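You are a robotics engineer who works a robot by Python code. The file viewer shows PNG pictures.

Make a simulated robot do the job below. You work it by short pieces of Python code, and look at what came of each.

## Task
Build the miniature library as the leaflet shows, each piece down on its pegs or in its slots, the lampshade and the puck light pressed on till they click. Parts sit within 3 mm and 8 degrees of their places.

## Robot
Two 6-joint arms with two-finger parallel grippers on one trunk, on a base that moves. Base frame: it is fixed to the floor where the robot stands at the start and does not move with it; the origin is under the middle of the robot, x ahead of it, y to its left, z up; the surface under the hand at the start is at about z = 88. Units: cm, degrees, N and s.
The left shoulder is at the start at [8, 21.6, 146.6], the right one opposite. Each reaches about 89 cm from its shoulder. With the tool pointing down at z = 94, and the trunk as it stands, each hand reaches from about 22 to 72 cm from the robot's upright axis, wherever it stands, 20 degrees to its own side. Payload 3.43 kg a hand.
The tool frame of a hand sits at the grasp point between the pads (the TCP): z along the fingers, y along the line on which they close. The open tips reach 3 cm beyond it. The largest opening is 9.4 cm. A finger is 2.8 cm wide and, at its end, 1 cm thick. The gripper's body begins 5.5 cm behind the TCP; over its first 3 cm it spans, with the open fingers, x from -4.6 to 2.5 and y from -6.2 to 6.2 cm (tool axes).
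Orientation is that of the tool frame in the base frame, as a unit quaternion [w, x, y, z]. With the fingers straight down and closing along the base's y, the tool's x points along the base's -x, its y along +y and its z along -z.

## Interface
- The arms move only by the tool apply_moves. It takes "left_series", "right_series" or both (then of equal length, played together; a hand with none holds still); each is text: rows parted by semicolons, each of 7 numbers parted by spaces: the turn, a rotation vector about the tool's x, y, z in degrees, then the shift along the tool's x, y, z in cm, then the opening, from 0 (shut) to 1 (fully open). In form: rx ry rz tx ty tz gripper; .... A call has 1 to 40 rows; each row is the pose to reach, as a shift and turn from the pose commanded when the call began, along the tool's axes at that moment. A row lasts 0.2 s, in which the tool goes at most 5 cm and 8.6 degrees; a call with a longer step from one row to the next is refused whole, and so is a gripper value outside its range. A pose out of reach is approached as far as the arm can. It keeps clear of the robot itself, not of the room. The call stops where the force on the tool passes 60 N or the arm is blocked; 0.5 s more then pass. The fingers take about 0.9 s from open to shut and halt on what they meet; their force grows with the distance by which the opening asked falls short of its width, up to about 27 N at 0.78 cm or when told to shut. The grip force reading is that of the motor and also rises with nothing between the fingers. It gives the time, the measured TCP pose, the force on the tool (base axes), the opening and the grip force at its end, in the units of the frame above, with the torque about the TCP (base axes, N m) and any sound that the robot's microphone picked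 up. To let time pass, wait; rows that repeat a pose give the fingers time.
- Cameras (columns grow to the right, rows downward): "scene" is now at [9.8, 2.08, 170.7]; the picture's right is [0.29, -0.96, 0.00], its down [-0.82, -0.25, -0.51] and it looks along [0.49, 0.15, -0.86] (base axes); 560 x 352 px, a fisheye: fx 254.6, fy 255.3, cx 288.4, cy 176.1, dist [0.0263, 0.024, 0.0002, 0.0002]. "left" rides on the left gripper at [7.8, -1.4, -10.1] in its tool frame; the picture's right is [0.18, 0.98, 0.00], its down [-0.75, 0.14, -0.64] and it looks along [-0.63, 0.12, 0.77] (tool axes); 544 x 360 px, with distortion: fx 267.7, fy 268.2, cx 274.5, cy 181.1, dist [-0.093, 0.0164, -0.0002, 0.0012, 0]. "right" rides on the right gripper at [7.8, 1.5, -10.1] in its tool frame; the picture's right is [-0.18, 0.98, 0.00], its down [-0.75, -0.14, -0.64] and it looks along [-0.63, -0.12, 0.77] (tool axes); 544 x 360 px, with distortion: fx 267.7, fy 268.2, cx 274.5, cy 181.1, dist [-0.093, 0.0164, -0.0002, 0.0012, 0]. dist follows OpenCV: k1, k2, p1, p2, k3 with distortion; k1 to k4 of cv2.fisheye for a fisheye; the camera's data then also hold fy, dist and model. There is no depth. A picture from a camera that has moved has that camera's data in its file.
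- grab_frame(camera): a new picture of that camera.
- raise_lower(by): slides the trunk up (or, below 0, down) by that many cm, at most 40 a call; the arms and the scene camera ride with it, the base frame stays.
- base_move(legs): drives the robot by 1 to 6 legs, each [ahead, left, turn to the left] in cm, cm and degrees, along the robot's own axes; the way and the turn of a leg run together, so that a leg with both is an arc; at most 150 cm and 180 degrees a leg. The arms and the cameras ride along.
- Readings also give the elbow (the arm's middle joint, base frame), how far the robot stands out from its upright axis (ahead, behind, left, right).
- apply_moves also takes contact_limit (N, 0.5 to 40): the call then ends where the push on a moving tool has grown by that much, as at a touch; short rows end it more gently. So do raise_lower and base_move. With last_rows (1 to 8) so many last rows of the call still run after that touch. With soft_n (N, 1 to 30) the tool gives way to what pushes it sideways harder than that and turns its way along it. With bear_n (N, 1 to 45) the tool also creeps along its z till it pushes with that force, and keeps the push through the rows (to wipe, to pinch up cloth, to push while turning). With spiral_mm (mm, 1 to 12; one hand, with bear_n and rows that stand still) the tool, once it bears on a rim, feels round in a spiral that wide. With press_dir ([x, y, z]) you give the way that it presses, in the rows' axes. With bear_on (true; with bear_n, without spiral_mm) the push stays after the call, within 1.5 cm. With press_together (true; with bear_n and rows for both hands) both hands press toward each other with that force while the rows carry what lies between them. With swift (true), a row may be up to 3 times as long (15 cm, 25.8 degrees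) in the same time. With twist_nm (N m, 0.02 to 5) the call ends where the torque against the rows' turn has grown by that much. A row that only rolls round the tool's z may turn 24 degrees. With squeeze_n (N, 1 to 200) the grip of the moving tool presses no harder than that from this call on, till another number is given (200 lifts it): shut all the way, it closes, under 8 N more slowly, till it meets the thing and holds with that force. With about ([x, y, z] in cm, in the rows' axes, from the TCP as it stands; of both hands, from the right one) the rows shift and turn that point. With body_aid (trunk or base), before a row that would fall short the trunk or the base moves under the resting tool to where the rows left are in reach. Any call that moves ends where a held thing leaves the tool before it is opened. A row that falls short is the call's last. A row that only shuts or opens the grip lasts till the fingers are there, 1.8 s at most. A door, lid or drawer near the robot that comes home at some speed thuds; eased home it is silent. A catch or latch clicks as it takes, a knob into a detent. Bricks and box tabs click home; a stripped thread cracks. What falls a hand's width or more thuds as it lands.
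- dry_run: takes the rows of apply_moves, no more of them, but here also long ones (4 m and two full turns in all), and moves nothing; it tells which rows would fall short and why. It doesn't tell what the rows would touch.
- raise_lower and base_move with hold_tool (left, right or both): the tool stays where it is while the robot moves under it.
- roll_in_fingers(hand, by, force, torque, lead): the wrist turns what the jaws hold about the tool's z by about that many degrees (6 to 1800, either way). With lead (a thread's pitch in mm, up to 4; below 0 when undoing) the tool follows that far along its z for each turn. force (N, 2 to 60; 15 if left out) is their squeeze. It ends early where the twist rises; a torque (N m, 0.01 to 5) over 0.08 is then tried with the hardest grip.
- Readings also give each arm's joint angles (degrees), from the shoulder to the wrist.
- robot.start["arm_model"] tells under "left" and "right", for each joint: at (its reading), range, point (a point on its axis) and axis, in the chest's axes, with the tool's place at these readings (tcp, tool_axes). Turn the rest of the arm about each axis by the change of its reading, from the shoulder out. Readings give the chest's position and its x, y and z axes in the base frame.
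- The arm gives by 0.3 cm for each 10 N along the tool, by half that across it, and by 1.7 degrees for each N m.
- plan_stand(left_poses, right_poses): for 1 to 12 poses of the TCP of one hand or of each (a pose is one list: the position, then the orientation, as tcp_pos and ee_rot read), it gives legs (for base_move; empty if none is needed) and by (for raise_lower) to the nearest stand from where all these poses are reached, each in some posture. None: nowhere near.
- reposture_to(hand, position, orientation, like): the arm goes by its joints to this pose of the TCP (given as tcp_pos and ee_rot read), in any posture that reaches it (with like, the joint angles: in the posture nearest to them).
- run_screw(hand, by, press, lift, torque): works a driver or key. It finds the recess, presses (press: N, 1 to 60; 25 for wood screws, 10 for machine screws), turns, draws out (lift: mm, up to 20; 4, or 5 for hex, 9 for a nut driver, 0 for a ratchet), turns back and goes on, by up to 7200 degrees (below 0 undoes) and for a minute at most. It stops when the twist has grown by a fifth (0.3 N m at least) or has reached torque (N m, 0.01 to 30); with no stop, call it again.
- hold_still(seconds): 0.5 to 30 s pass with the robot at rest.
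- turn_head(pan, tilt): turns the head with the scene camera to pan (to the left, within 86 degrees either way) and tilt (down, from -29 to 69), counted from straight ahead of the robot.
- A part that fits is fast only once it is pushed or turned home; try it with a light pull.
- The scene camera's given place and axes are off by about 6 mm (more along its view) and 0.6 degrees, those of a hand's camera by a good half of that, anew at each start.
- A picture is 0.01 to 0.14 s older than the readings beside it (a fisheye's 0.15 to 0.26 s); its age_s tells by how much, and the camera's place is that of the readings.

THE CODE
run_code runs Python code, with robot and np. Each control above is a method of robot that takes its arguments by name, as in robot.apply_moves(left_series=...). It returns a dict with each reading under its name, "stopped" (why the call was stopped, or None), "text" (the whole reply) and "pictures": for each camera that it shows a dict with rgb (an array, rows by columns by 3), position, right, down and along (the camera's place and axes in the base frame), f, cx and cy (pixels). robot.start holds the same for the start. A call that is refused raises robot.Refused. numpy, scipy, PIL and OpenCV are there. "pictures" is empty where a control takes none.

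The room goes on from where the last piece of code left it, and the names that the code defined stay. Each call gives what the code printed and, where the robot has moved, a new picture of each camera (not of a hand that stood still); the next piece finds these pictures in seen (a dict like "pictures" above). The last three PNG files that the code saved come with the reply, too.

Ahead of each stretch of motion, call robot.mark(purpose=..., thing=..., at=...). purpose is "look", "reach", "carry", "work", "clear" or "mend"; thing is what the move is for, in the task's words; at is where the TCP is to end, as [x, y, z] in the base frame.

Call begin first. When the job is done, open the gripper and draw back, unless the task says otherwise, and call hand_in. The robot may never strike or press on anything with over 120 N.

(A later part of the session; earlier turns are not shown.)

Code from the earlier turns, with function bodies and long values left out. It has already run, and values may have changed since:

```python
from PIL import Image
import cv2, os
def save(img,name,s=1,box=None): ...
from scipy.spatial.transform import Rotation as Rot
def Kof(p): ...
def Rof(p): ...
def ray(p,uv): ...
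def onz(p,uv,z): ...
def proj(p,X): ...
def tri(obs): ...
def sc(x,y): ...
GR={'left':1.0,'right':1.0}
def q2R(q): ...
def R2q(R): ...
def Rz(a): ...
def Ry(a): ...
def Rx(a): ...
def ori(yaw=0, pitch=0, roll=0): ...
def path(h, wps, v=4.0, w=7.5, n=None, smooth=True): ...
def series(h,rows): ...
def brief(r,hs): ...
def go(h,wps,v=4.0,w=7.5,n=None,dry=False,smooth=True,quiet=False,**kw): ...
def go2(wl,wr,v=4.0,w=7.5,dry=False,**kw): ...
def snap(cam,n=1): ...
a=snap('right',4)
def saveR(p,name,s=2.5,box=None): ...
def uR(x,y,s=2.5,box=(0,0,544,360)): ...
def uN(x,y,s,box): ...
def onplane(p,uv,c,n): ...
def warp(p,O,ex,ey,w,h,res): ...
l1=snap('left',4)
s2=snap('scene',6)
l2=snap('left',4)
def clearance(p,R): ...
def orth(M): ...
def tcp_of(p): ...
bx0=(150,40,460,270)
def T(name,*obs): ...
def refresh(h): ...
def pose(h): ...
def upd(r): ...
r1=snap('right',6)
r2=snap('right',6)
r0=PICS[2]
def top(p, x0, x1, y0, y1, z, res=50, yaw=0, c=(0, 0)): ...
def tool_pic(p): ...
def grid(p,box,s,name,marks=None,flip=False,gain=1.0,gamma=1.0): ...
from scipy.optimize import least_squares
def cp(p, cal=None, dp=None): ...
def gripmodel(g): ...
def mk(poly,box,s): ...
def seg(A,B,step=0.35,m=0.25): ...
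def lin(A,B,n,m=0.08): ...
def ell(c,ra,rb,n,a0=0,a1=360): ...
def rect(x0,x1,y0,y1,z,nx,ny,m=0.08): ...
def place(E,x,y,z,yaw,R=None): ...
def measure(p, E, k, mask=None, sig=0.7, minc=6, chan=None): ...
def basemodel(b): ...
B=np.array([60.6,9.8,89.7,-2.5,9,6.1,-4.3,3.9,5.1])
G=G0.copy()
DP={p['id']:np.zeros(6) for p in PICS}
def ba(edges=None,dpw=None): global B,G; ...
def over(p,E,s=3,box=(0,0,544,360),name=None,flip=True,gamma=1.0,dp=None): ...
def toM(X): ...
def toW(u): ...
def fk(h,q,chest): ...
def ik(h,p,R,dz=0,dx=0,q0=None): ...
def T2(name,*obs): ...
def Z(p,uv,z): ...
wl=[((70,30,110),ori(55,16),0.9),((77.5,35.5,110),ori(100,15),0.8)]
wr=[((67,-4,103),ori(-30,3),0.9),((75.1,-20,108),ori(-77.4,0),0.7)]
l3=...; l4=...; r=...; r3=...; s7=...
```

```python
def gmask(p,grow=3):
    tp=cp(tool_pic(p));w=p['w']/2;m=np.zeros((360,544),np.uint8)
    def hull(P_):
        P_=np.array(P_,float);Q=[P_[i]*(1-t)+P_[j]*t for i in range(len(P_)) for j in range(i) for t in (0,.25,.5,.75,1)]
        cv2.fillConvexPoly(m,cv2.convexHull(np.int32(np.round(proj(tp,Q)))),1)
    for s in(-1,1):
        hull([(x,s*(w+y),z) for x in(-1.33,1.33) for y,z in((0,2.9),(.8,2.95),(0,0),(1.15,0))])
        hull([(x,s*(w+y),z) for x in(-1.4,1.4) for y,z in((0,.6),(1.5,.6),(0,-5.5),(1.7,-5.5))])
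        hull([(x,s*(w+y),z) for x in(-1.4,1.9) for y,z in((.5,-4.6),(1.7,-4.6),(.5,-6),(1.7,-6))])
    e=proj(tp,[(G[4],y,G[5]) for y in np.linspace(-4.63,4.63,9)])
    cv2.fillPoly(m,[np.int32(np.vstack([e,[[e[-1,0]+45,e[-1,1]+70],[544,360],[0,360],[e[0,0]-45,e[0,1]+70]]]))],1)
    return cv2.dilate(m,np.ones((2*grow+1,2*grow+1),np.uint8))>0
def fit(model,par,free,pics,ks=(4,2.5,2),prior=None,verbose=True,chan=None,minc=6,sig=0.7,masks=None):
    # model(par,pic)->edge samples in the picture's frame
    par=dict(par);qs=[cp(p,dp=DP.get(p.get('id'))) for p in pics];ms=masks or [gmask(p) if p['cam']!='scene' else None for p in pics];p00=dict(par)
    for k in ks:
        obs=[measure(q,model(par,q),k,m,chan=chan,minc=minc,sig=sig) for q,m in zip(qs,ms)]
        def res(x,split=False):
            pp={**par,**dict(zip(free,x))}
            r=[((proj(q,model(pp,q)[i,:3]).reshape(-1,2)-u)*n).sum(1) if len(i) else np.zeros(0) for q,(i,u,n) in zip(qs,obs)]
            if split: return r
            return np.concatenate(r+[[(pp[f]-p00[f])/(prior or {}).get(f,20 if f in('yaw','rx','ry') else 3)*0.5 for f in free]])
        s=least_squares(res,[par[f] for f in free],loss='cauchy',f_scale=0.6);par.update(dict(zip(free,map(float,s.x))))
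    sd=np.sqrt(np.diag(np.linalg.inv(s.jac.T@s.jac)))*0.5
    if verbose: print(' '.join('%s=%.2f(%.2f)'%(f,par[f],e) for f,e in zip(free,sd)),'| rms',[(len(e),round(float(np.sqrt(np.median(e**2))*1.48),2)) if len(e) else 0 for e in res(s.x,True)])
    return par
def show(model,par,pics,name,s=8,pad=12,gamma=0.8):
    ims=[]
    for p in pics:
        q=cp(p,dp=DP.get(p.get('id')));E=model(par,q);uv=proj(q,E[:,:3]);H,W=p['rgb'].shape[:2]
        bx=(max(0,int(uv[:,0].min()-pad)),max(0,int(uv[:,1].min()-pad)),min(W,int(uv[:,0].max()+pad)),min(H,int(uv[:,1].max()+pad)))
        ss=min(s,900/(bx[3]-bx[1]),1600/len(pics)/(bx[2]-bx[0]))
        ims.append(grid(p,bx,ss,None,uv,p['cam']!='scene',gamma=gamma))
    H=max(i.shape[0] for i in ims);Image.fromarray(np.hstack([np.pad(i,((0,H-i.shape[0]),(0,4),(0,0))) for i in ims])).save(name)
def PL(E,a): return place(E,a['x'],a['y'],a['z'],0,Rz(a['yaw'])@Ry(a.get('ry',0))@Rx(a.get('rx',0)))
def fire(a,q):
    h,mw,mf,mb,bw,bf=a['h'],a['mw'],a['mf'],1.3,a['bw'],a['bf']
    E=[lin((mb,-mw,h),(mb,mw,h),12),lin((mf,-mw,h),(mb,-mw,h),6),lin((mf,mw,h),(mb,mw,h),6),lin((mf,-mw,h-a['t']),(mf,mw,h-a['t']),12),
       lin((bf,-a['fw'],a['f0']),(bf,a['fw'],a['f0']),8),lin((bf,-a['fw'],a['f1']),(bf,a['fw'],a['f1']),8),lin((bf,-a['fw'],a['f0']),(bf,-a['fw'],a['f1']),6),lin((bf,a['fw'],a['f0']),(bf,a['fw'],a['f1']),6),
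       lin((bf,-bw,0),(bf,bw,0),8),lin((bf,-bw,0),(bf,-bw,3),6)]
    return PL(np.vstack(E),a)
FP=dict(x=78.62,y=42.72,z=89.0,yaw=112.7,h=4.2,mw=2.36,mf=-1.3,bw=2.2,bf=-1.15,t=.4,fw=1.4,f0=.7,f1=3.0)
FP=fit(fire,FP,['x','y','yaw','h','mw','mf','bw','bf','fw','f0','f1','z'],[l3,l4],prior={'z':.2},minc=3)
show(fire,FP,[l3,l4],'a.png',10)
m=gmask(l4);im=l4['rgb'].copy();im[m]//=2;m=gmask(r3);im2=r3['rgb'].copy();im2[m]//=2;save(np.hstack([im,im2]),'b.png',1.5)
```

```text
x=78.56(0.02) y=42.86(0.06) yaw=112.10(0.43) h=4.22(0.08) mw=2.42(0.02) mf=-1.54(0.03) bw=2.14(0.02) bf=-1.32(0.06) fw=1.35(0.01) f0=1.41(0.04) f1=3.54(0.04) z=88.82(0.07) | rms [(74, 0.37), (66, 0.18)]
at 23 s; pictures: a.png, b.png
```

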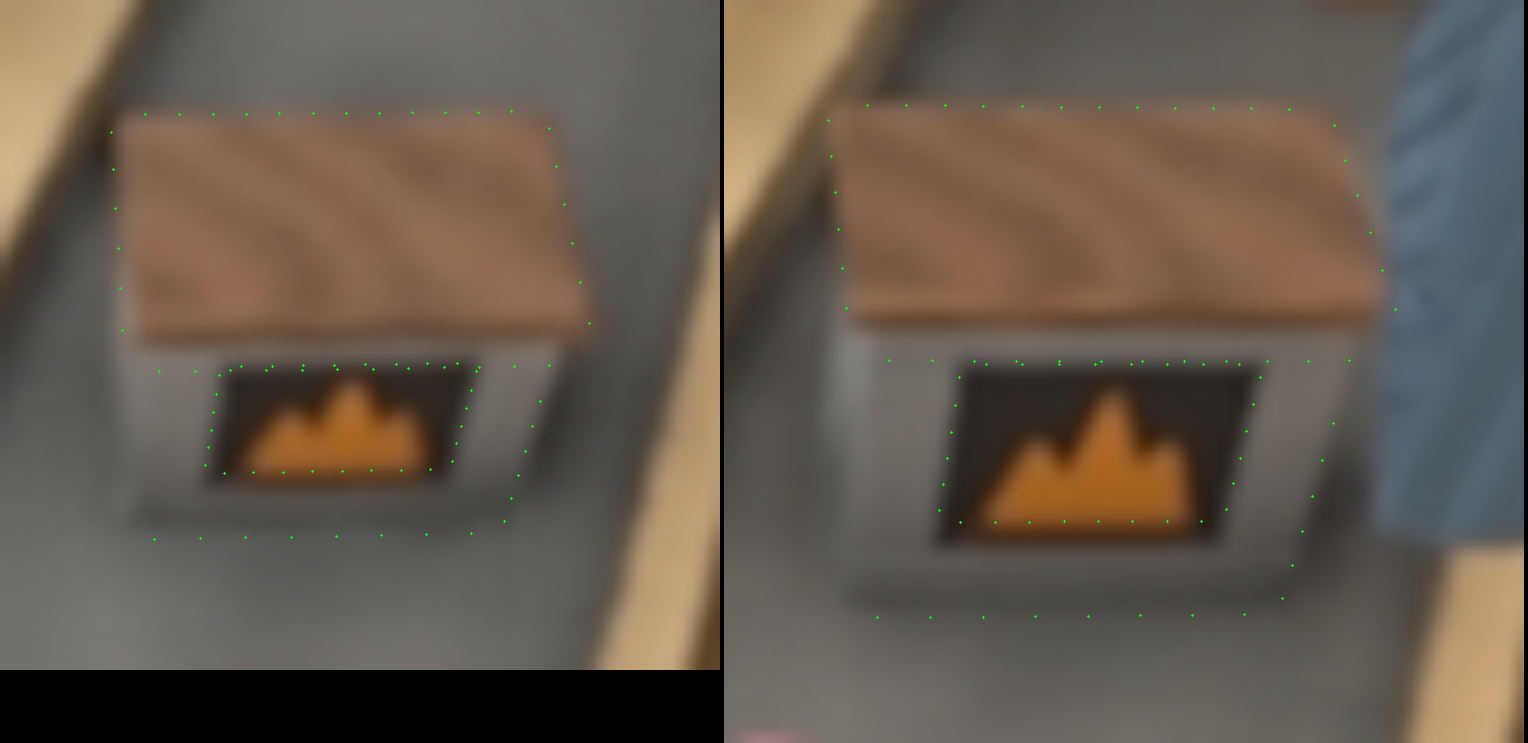

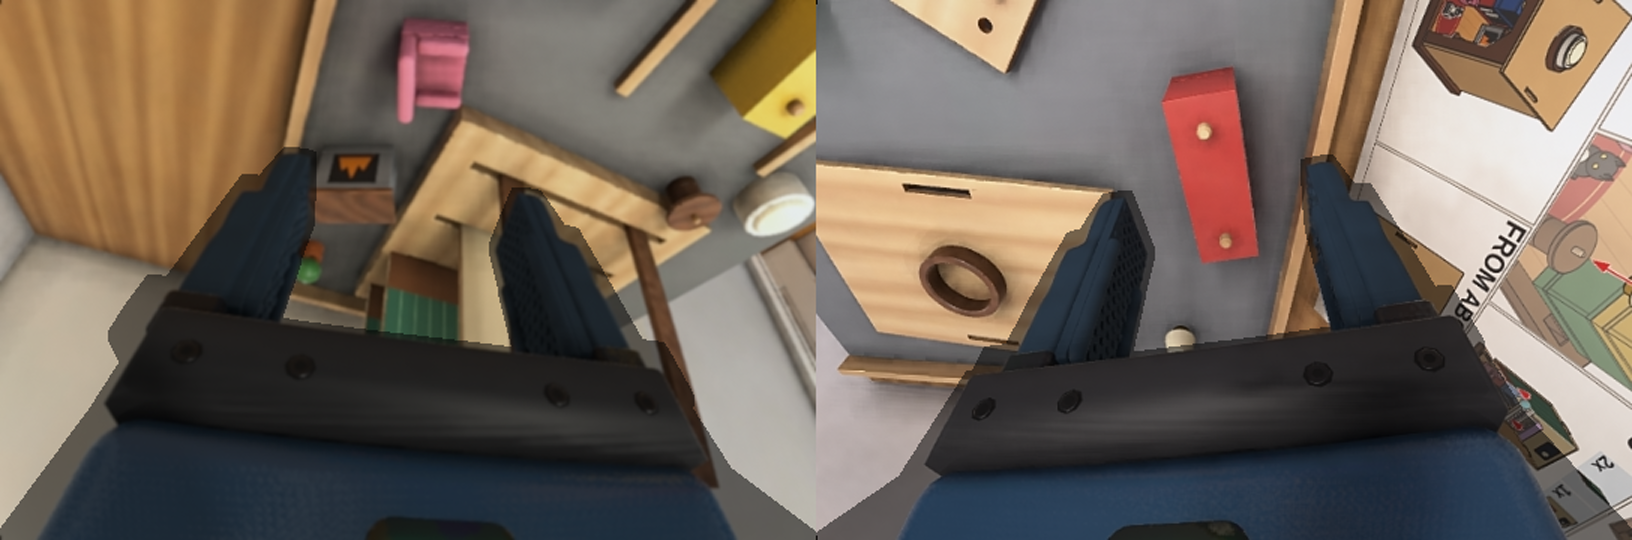

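```python
# rim: top inner edge seen from two heights and from the side
for z in (90,90.5,91):
    print(z,Z(l4,uR(1030,775,3),z),Z(l4,uR(963,1070,3),z),'|',Z(l3,uR(853,645),z),Z(l3,uR(786,895),z),'|',Z(l2,uR(600,424),z),Z(l2,uR(760,466),z))
print('mat', [ (z,Z(l4,uR(708,866,3),z),Z(l2,uR(627,534),z)) for z in (88.5,89)])
T2('rack bottom corner',(l3,uR(596,840)),(l4,uR(708,868,3)),(l2,uR(627,534)))
Rg=ori(112.3,15);pg=np.array([78.6,42.72,92.6])-Rg[:,2]*1.65;print(pg)
go('left',[(pg+[0.2,-1.2,4.2],Rg,0.65),(pg,Rg,0.64)],v=3,dry=True)
```

```text
90 [82.25 42.67 90.  ] [82.02 33.86 90.  ] | [82.78 50.67 90.  ] [82.16 37.44 90.  ] | [83.02 42.69 90.  ] [82.87 31.22 90.  ]
90.5 [82.2  42.22 90.5 ] [81.97 33.65 90.5 ] | [82.74 50.22 90.5 ] [82.12 37.23 90.5 ] | [82.31 42.35 90.5 ] [82.16 31.11 90.5 ]
91 [82.15 41.77 91.  ] [81.93 33.43 91.  ] | [82.69 49.77 91.  ] [82.09 37.02 91.  ] | [81.6  42.01 91.  ] [81.45 31.   91.  ]
mat [(88.5, array([74.21, 37.26, 88.5 ]), array([74.93, 37.11, 88.5 ])), (89, array([74.36, 36.98, 89.  ]), array([74.41, 36.89, 89.  ]))]
rack bottom corner [74.35 36.96 89.06] [1.6, 0.9, 0.6]
[78.76 42.32 94.19]
5 every row is in reach
at 23 s; pictures: scene
```

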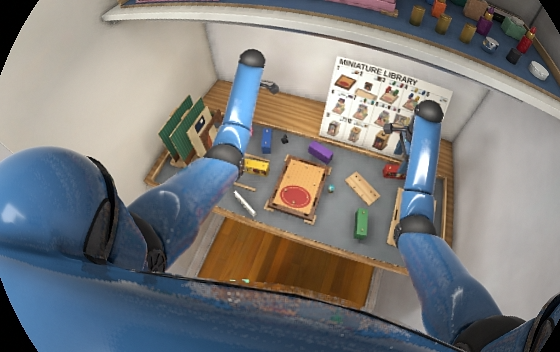

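```python
robot.mark(purpose='reach',thing='fireplace',at=list(pg))
go('left',[(pg+[0.1,-0.9,3.6],Rg,0.66)],v=3);l5=snap('left',4)
FP2=dict(FP,x=78.6,y=42.72,z=89.0,yaw=112.3,h=4.15,mw=2.36,mf=-1.3,bw=2.15,bf=-1.15,f0=.8,f1=3.1,t=0.35)
show(fire,FP2,[l5],'a.png',10);saveR(l5,'b.png')
```

```text
left p [78.95 41.48 97.71] yaw/roll/pitch [112.38  -0.11  14.78] F [-0.8, -0.1, -0.4] T [0.01, 0.0, 0.01] w 6.2 gf 0.0
  t 24.4 stopped: None ["left joints allow a turn about the tool's z of: [270.0, -70.0]"]
at 24 s; pictures: scene, left, a.png, b.png
```

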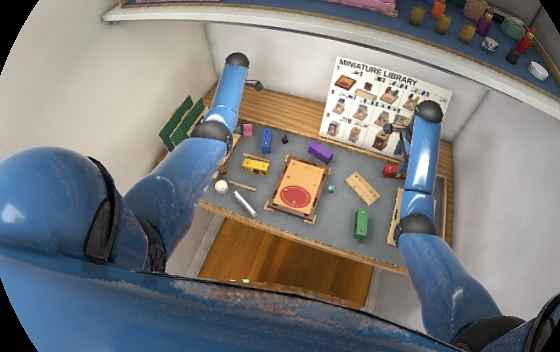

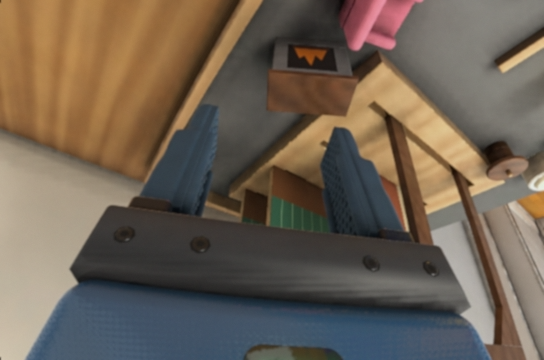

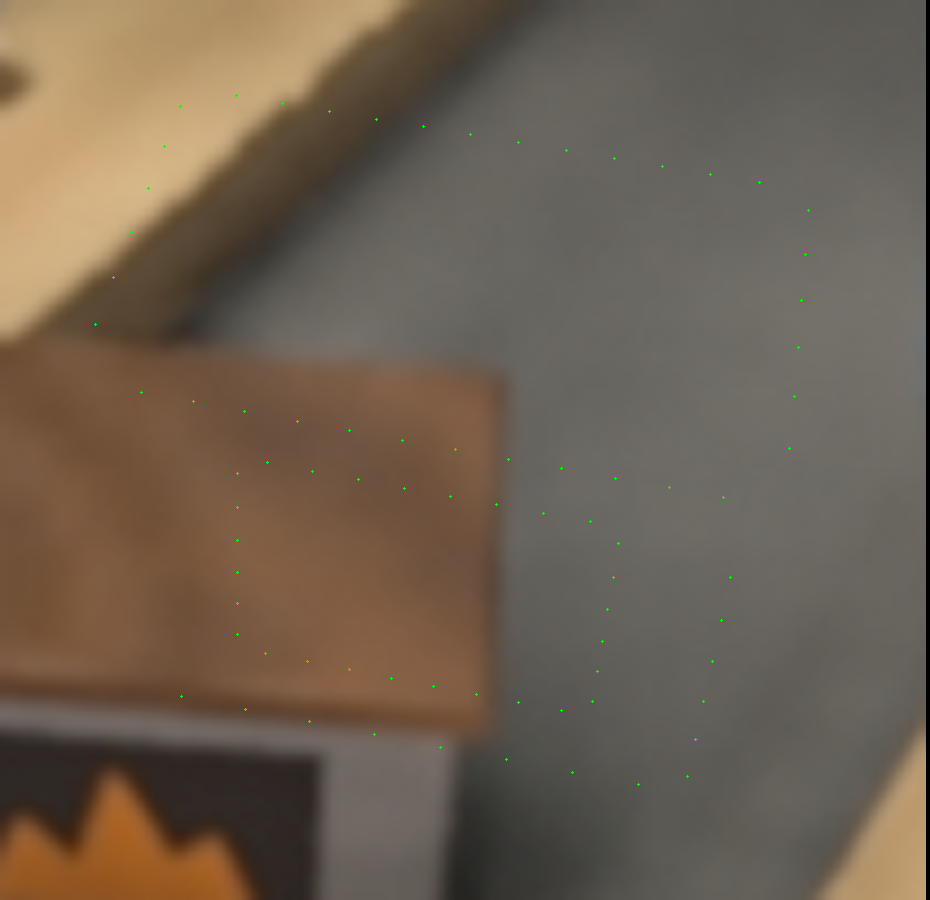

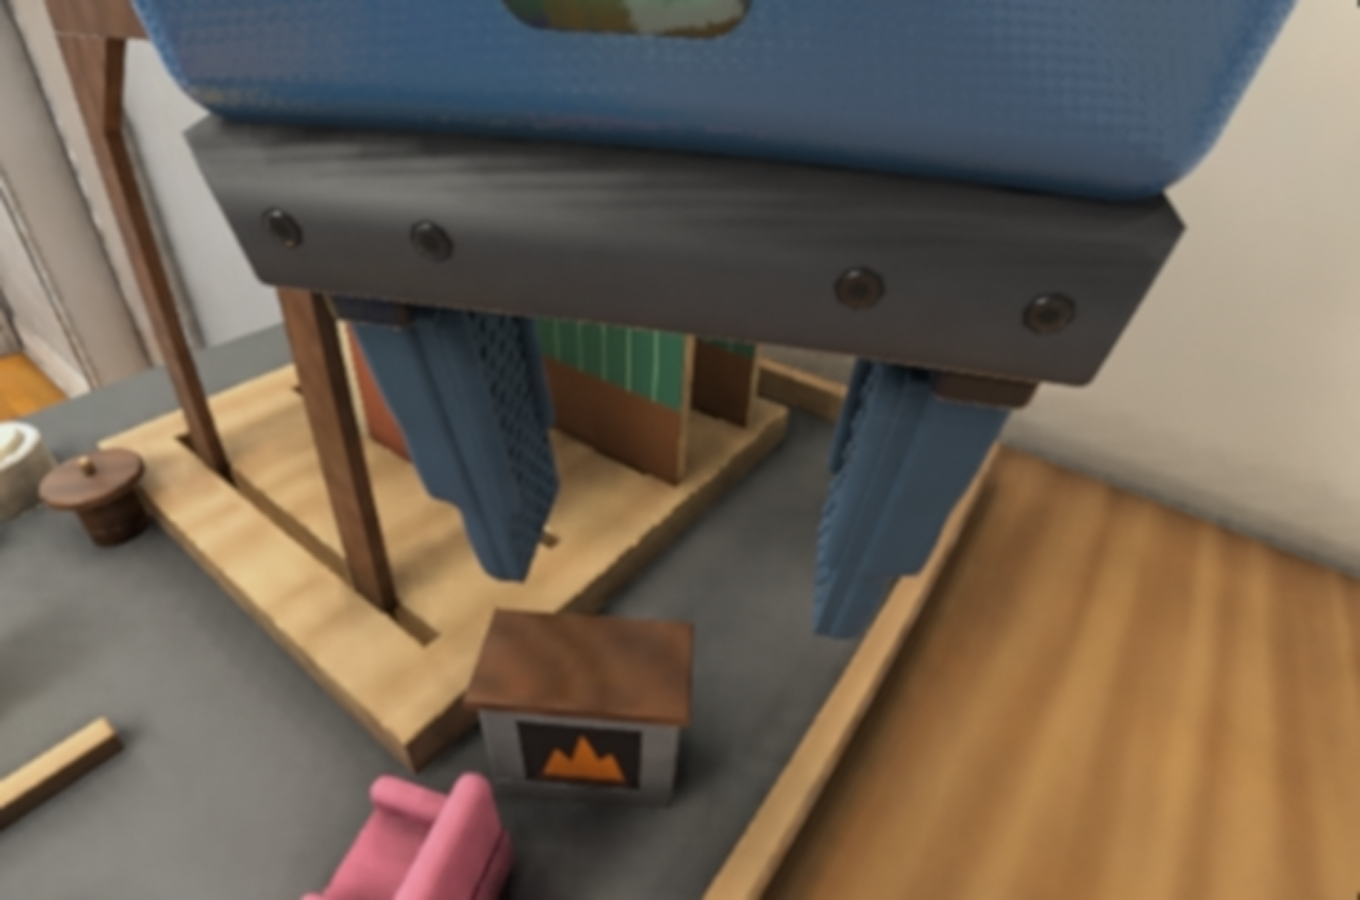

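```python
def toR(uv,s=2.5): return np.array([(543.5-uv[0])*s,(359.5-uv[1])*s])
print('rack corner pred',toR(proj(cp(l5),[74.35,36.96,89.06])),'seen (412,770)')
print('table peg pred',toR(proj(cp(l5),[58.53,36.6,91.85])),'seen (86,463)')
print('plant pred',toR(proj(cp(l5),[80.09,53.57,91])))
print('mantel',[Z(l5,uR(*u),93.15) for u in [(466,700),(690,722),(497,610),(693,623)]])
print('chair back top far end',[ (z,Z(l5,uR(470,780),z),Z(l4,uR(822,842,3),z),Z(l2,uR(658,453),z)) for z in (92,92.5,93)])
l6=snap('left',4);s8=snap('scene',4);saveR(l6,'a.png');save(s8,'b.png',5,(140,40,340,230));save(s7,'c.png',5,(140,40,340,230))
```

```text
rack corner pred [412.84 764.99] seen (412,770)
table peg pred [ 86.52 462.96] seen (86,463)
plant pred [866.52 469.71]
mantel [array([76.51, 37.53, 93.15]), array([80.63, 39.81, 93.15]), array([75.3 , 39.69, 93.15]), array([79.32, 42.07, 93.15])]
chair back top far end [(92, array([77.28, 36.67, 92.  ]), array([77.53, 36.91, 92.  ]), array([78.72, 36.79, 92.  ])), (92.5, array([77.53, 36.53, 92.5 ]), array([77.62, 36.58, 92.5 ]), array([78.04, 36.55, 92.5 ])), (93, array([77.78, 36.38, 93.  ]), array([77.7 , 36.25, 93.  ]), array([77.36, 36.31, 93.  ]))]
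at 24 s; pictures: a.png, b.png, c.png
```

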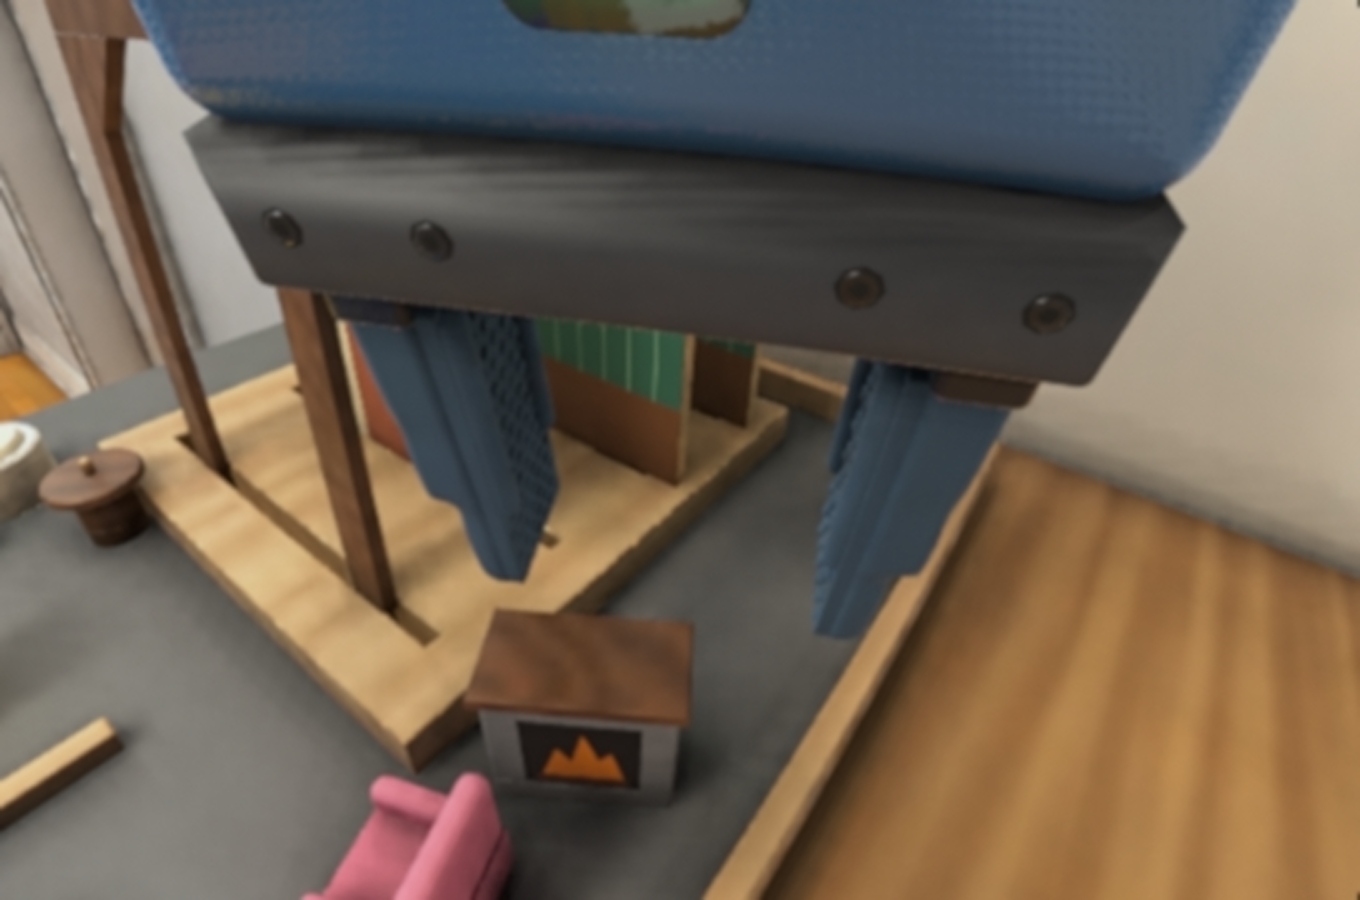

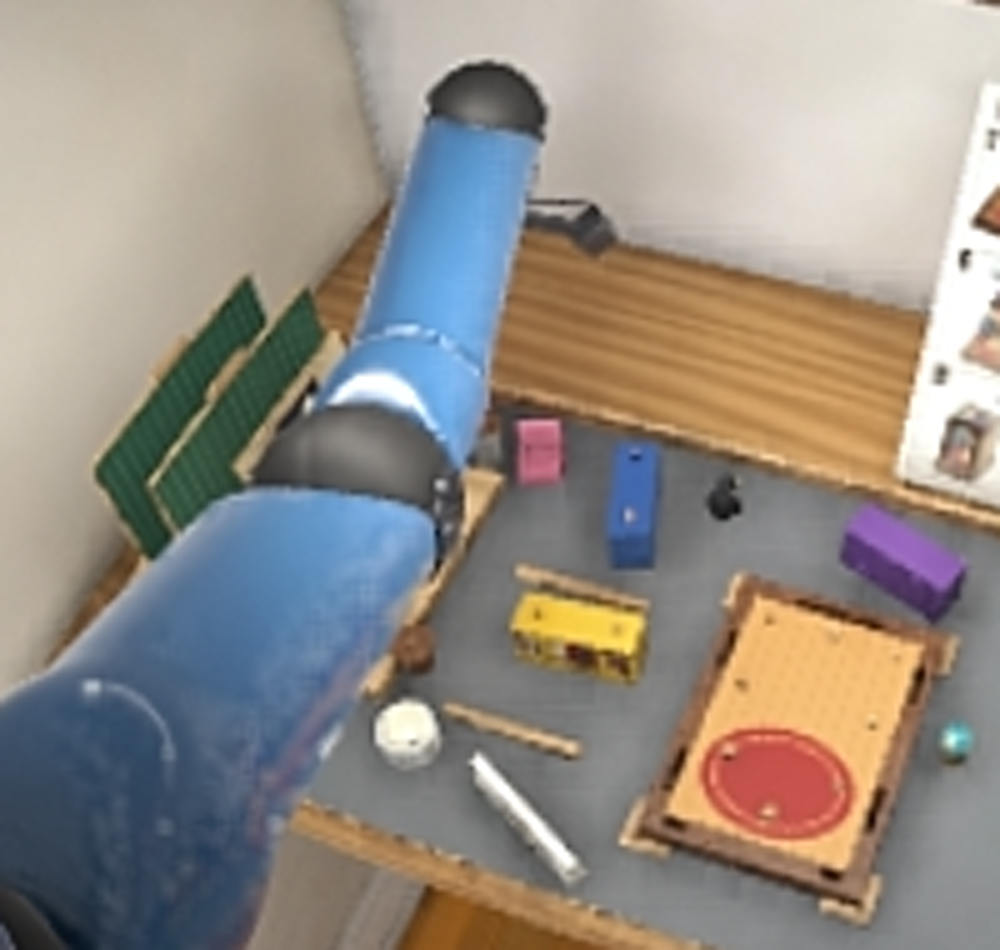

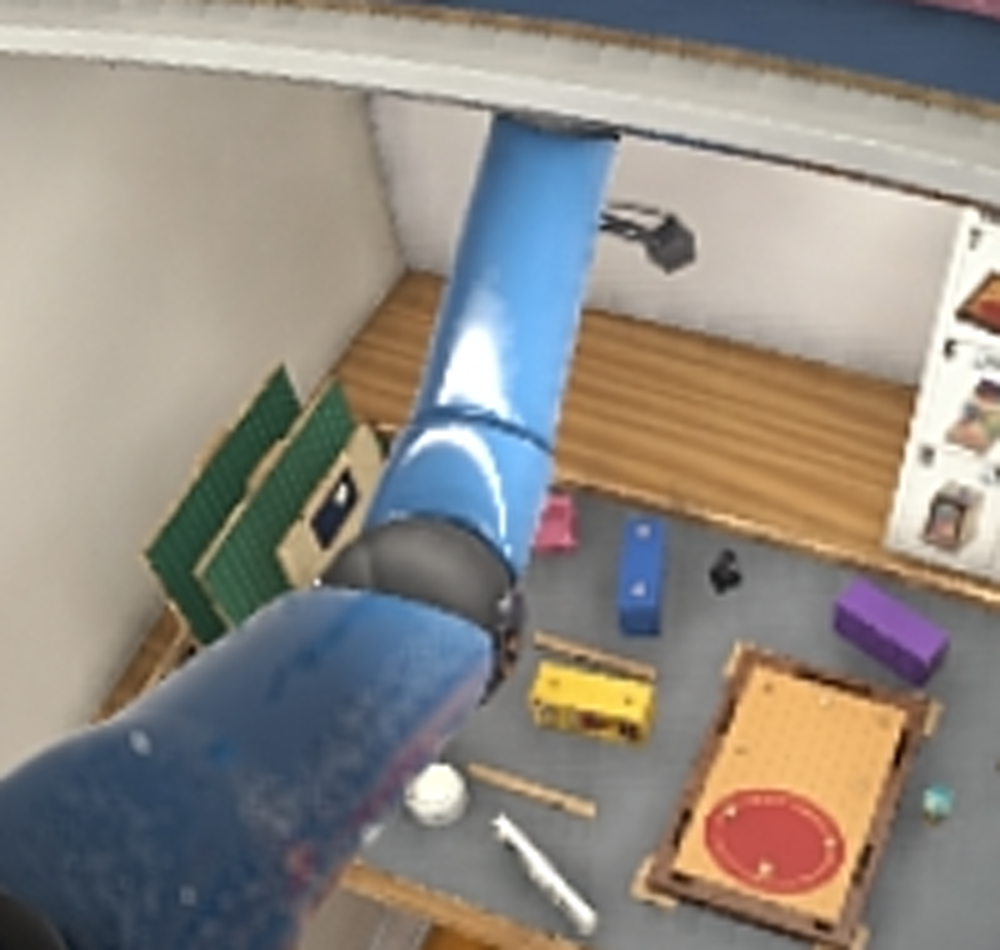

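```python
FP2.update(x=77.94,y=39.78,yaw=119.8,f0=1.0,f1=3.2)
FP2=fit(fire,FP2,['x','y','yaw','mw','mf','bw','fw','f0','f1'],[l6],ks=(2,1.5,1.5),minc=3)
show(fire,FP2,[l6],'a.png',10)
T2('armrest far front',(l6,uR(380,787)),(l4,uR(718,877,3)),(l2,uR(655,497)))
print(Z(l4,uR(700,985,3),91.3),Z(l4,uR(698,1033,3),89))
```

```text
x=77.94(0.01) y=39.76(0.01) yaw=119.78(0.26) mw=2.39(0.01) mf=-1.20(0.02) bw=2.15(0.02) fw=1.36(0.01) f0=1.24(0.04) f1=3.39(0.03) | rms [(69, 0.11)]
armrest far front [75.45 35.6  91.31] [0.7, 1.5, 0.6]
[76.15 32.97 91.3 ] [76.06 32.87 89.  ]
at 24 s; pictures: a.png
```

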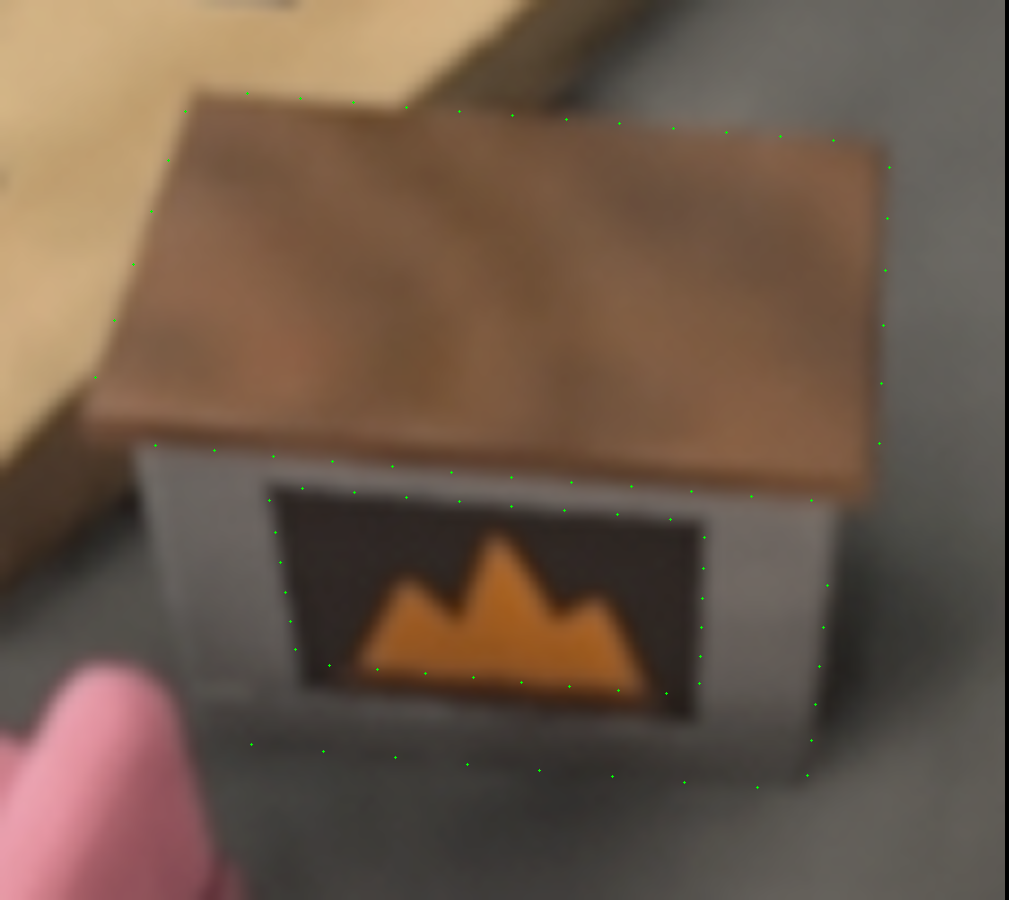

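```python
Rg=ori(119.8,15);pg=np.array([77.92,39.8,92.65])-Rg[:,2]*1.65
robot.mark(purpose='reach',thing='fireplace',at=list(pg))
go('left',[(pg+[0,0,2.6],Rg,0.65),(pg,Rg,0.65)],v=2,contact_limit=4)
l7=snap('left',4);show(fire,FP2,[l7],'a.png',8,pad=30)
```

```text
left p [78.02 39.49 94.12] yaw/roll/pitch [119.96   0.45  15.07] F [-0.2, -0.1, 0.5] T [0.01, -0.04, 0.04] w 6.12 gf 0.1
  t 26.7 stopped: None ["left joints allow a turn about the tool's z of: [280.0, -60.0]"]
at 27 s; pictures: scene, left, a.png
```

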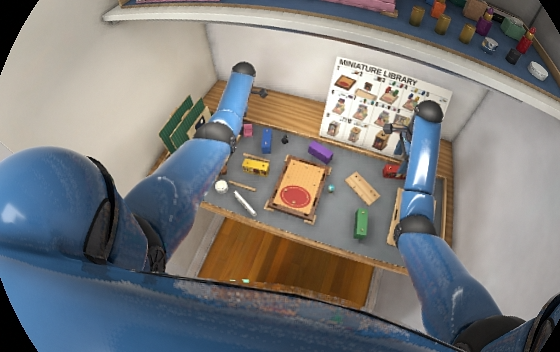

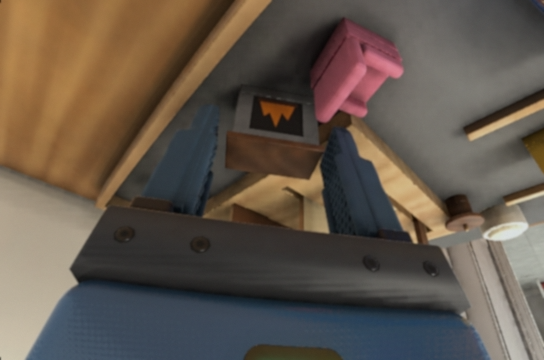

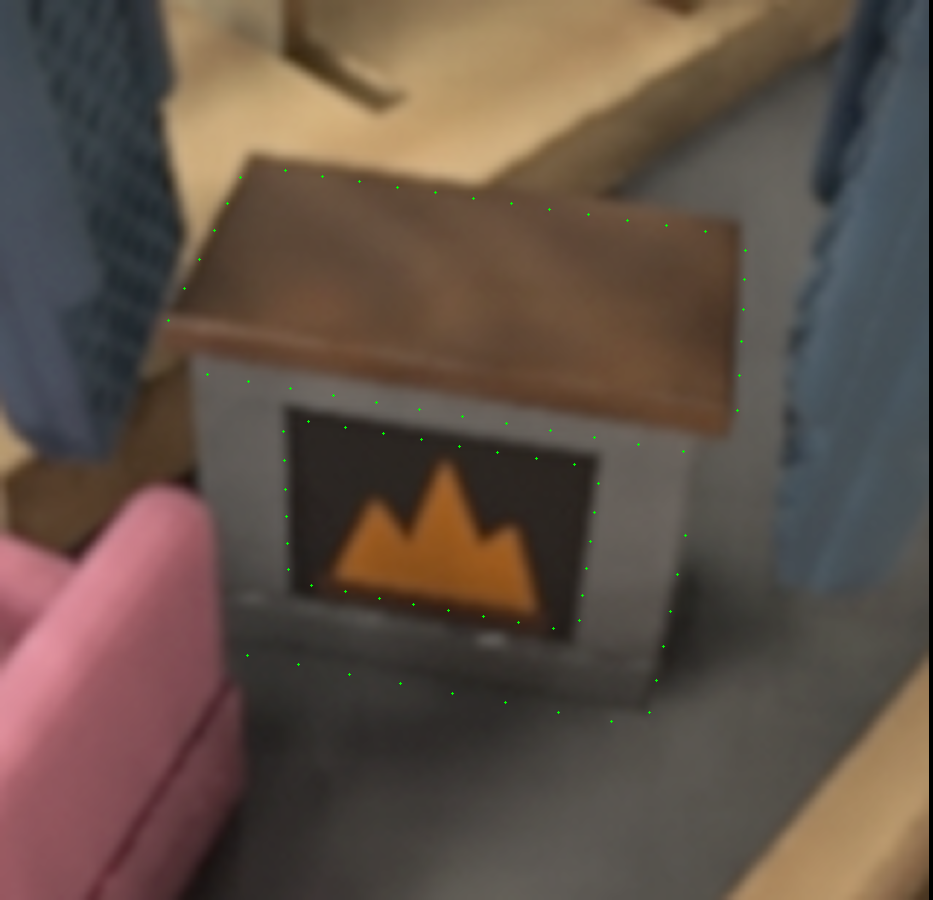

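```python
def grip(h,g,sq=None,n=1):
    s='; '.join(['0 0 0 0 0 0 %.3f'%g]*n);kw={h+'_series':s}
    if sq: kw['squeeze_n']=sq
    r=upd(robot.apply_moves(**kw));GR[h]=g;brief(r,[h]);return r
grip('left',0,14)
l8=snap('left',6)
FP3=fit(fire,FP2,['x','y','yaw','z','mf','bw','fw','f0','f1','t'],[l8],ks=(2.5,1.5,1.5),minc=3,prior={'t':.05})
show(fire,FP3,[l8],'a.png',8,pad=30)
```

```text
left p [78.11 39.42 94.04] yaw/roll/pitch [119.89  -0.08  15.14] F [-0.5, 0.3, 0.7] T [-0.04, 0.01, 0.01] w 4.74 gf 12.9
  t 27.8 stopped: None ["left joints allow a turn about the tool's z of: [280.0, -60.0]"]
x=77.81(0.03) y=39.92(0.03) yaw=120.18(0.39) z=88.90(0.04) mf=-1.24(0.05) bw=2.20(0.02) fw=1.38(0.01) f0=1.10(0.03) f1=3.30(0.02) t=0.35(0.05) | rms [(57, 0.11)]
at 28 s; pictures: scene, left, a.png
```

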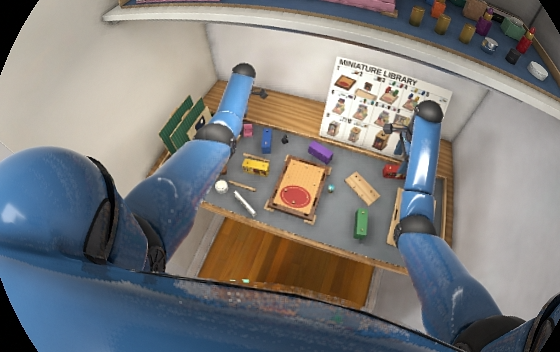

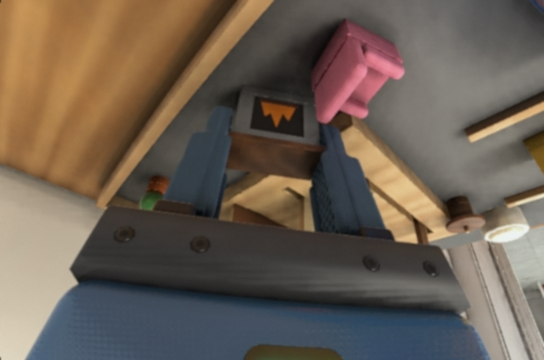

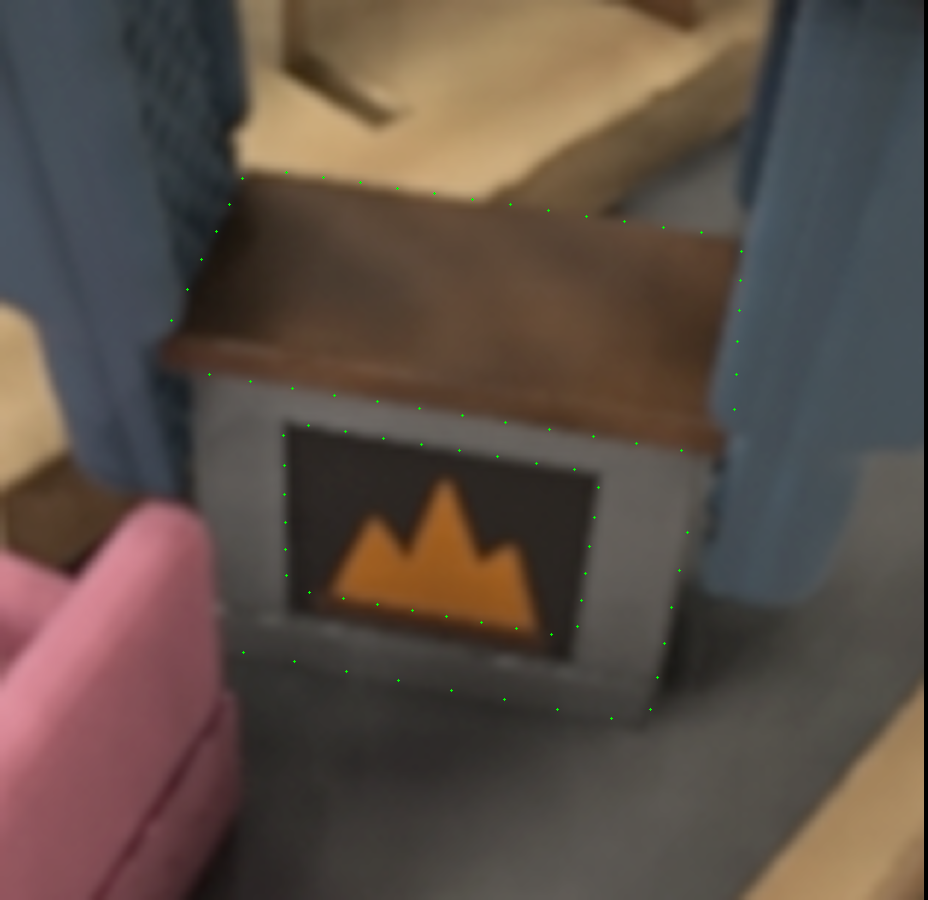

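```python
FP4=fit(fire,dict(FP3,mw=2.4),['x','y','yaw','z','mw','mf','bw','bf','fw','f0','f1','t'],[l6,l7],ks=(2,1.5,1.5),minc=3,prior={'t':.05})
FP5=fit(fire,FP4,['x','y','yaw','z'],[l8],ks=(2.5,1.5),minc=3)
FP6=fit(fire,FP4,['x','y','yaw'],[l8],ks=(2.5,1.5),minc=3)
def inhand(par,p):
    t,R=tcp_of(p);Rp=Rz(par['yaw'])@Ry(par.get('ry',0))@Rx(par.get('rx',0))
    return R.T@(np.array([par['x'],par['y'],par['z']])-t),R.T@Rp
def hand_for(H,pos,yaw):
    R=Rz(yaw)@H[1].T;return np.array(pos)-R@H[0],R
def part_at(H,p,par):
    t,R=tcp_of(p);X=t+R@H[0];e=Rot.from_matrix(R@H[1]).as_euler('ZYX',degrees=True)
    return dict(par,x=X[0],y=X[1],z=X[2],yaw=e[0],ry=e[1],rx=e[2])
H=inhand(FP6,l8);print(H[0],inhand(FP5,l8)[0])
ph,Rh=hand_for(H,toW([7.4,0,1.6]),B[3]);p0,Rn=pose('left')
wps=[(p0+[0,0.1,5.6],Rn),((74,27,100.2),ori(65,15)),(ph+[0,2,3],ori(5,15)),(ph,Rh)]
go('left',wps,dry=True)
```

```text
x=78.12(0.03) y=39.46(0.03) yaw=119.79(0.23) z=89.43(0.04) mw=2.29(0.02) mf=-1.17(0.05) bw=2.12(0.02) bf=-0.81(0.02) fw=1.35(0.01) f0=0.83(0.04) f1=2.98(0.03) t=0.27(0.05) | rms [(73, 0.25), (55, 0.2)]
x=77.94(0.03) y=39.78(0.04) yaw=120.11(0.65) z=89.04(0.05) | rms [(42, 0.33)]
x=78.13(0.01) y=39.45(0.01) yaw=119.88(0.76) | rms [(33, 0.13)]
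[ 1.18 -0.02  4.45] [ 0.93 -0.03  4.93]
19 every row is in reach
at 28 s; pictures: scene
```

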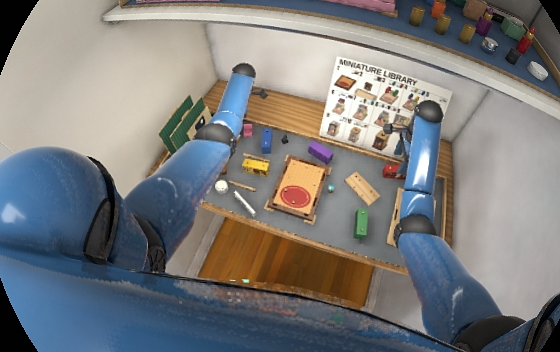

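```python
FP6=fit(fire,dict(FP3,z=88.97,mw=2.37),['x','y','yaw','mf','bw','fw','f0','f1'],[l8],ks=(2,1.5),minc=3)
H=inhand(FP6,l8);print(H[0])
ph,Rh=hand_for(H,toW([7.37,0,1.7]),B[3]);p0,Rn=pose('left')
wps=[(p0+[0,0.1,5.6],Rn),((74,27,100.2),ori(65,15)),(ph+[0,2,3],ori(5,15)),(ph,Rh)]
robot.mark(purpose='carry',thing='fireplace',at=list(ph))
go('left',wps)
l9=snap('left',6);saveR(l9,'a.png',3)
```

```text
x=77.86(0.01) y=39.86(0.01) yaw=120.19(0.42) mf=-1.25(0.02) bw=2.18(0.02) fw=1.37(0.01) f0=1.12(0.03) f1=3.30(0.02) | rms [(57, 0.11)]
[0.84 0.01 5.03]
left p [67.24  9.79 97.48] yaw/roll/pitch [-2.65 -0.1  15.09] F [0.9, 0.3, 0.2] T [0.01, 0.0, 0.0] w 4.74 gf 12.0
  t 32.2 stopped: None ["left joints allow a turn about the tool's z of: [180.0, -160.0]"]
at 32 s; pictures: scene, left, a.png
```

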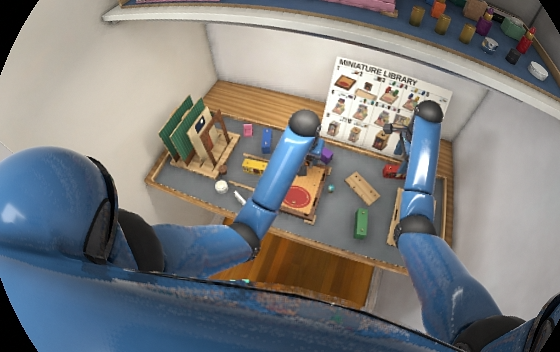

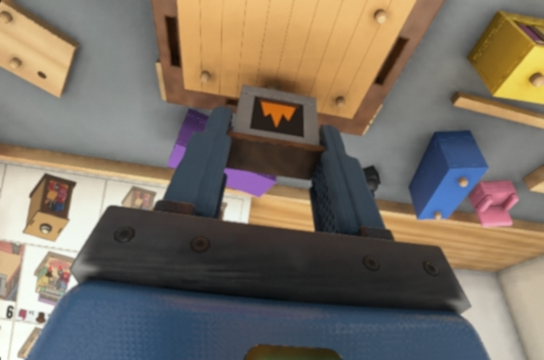

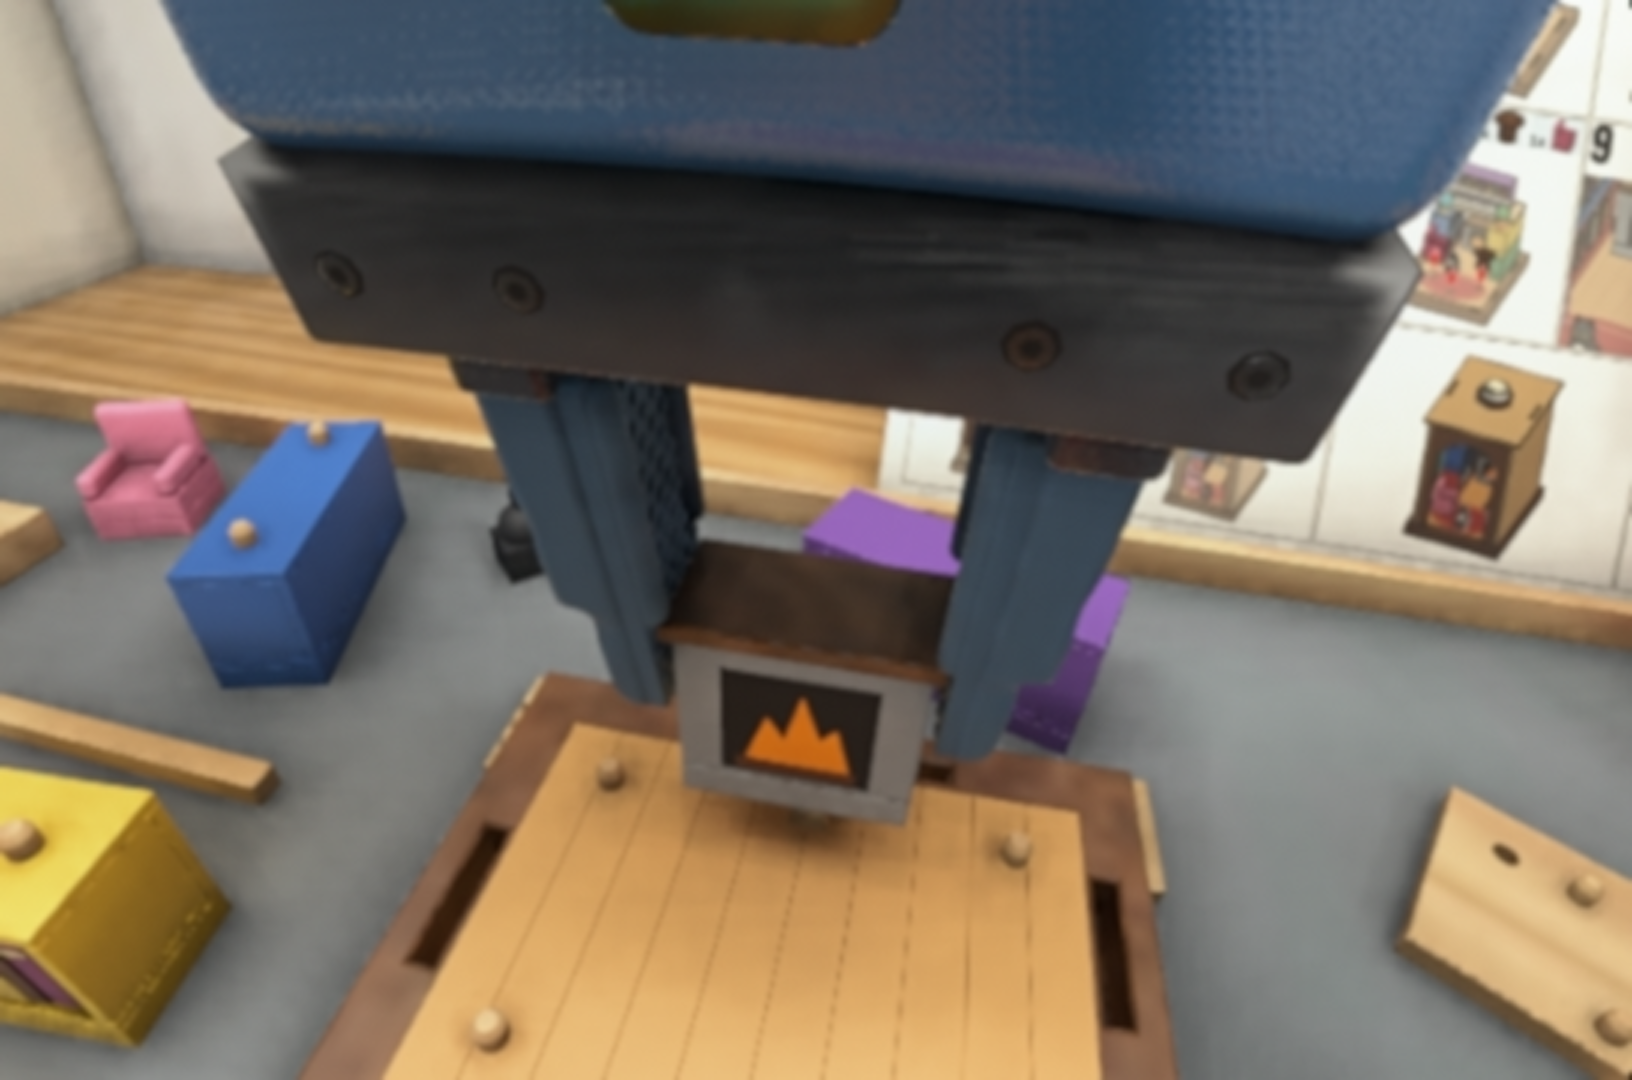

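```python
BM=dict(x=B[0],y=B[1],z=B[2],yaw=B[3],fl=B[4],fw=B[5],ru=B[6],ra=B[7],rb=B[8],pl=10.15,pw=7.4,s0=6.05,s1=6.68,a0=4.2,a1=7.35,b0=-5.4,b1=-2.3,k1=9.38,kw=3.1,f0=4.25,f1=5.65,g0=8.8,g1=9.38)
def slots(a):
    return {'RB':(a['a0'],a['a1'],-a['s1'],-a['s0']),'RF':(a['b0'],a['b1'],-a['s1'],-a['s0']),'LF':(-a['a1'],-a['a0'],a['s0'],a['s1']),'LB':(-a['b1'],-a['b0'],a['s0'],a['s1']),
            'B':(a['g0'],a['k1'],-a['kw'],a['kw']),'FR':(-a['g1'],-a['g0'],-a['f1'],-a['f0']),'FL':(-a['g1'],-a['g0'],a['f0'],a['f1'])}
def base_local(a,outer=False):
    E=[rect(-a['fl'],a['fl'],-a['fw'],a['fw'],0,44,30,.03),ell((a['ru'],0,0),a['ra'],a['rb'],70)]
    for n,(x0,x1,y0,y1) in slots(a).items():
        if n[0] in 'RL':
            yo=y0 if n[0]=='R' else y1;E+=[lin((x0,yo,0),(x1,yo,0),8),lin((x0,y0,0),(x0,y1,0),3,.35),lin((x1,y0,0),(x1,y1,0),3,.35)]
        else:
            xo=x1 if n=='B' else x0;E+=[lin((xo,y0,0),(xo,y1,0),10 if n=='B' else 4,.15),lin((x0,y0,0),(x1,y0,0),3,.35),lin((x0,y1,0),(x1,y1,0),3,.35)]
    if outer: E.append(rect(-a['pl'],a['pl'],-a['pw'],a['pw'],0,24,16,.15))
    return np.vstack(E)
def basem(a,q): return PL(base_local(a),a)
def basemo(a,q): return PL(base_local(a,True),a)
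BM=fit(basemo,BM,['pl','pw','s1','a0','a1','b0','b1','k1','kw','f0','f1','g1'],[r0,a,r1,r2,l1,l2],ks=(3,2,1.5))
def topM(p,z=0,res=45,u=(-11,11),v=(-8.5,8.5),Bp=None,E=None):
    Bp=Bp or BM;q=cp(p,dp=DP.get(p.get('id')));im=top(q,u[0],u[1],v[0],v[1],Bp['z']+z,res,Bp['yaw'],(Bp['x'],Bp['y'])).copy()
    if E is not None:
        for e in E: cv2.circle(im,(int(round((v[1]-e[1])*res)),int(round((u[1]-e[0])*res))),1,(0,255,0),-1)
    return im
save(np.hstack([topM(p,E=base_local(BM,True)) for p in (r1,r2)]),'a.png')
```

```text
pl=10.12(0.01) pw=7.29(0.00) s1=6.65(0.01) a0=3.92(0.03) a1=7.05(0.02) b0=-5.58(0.02) b1=-2.45(0.02) k1=9.39(0.02) kw=3.07(0.02) f0=4.42(0.02) f1=5.76(0.02) g1=9.50(0.01) | rms [(150, 0.21), (111, 0.34), (325, 0.28), (291, 0.36), (290, 0.27), (121, 0.51)]
at 32 s; pictures: a.png
```

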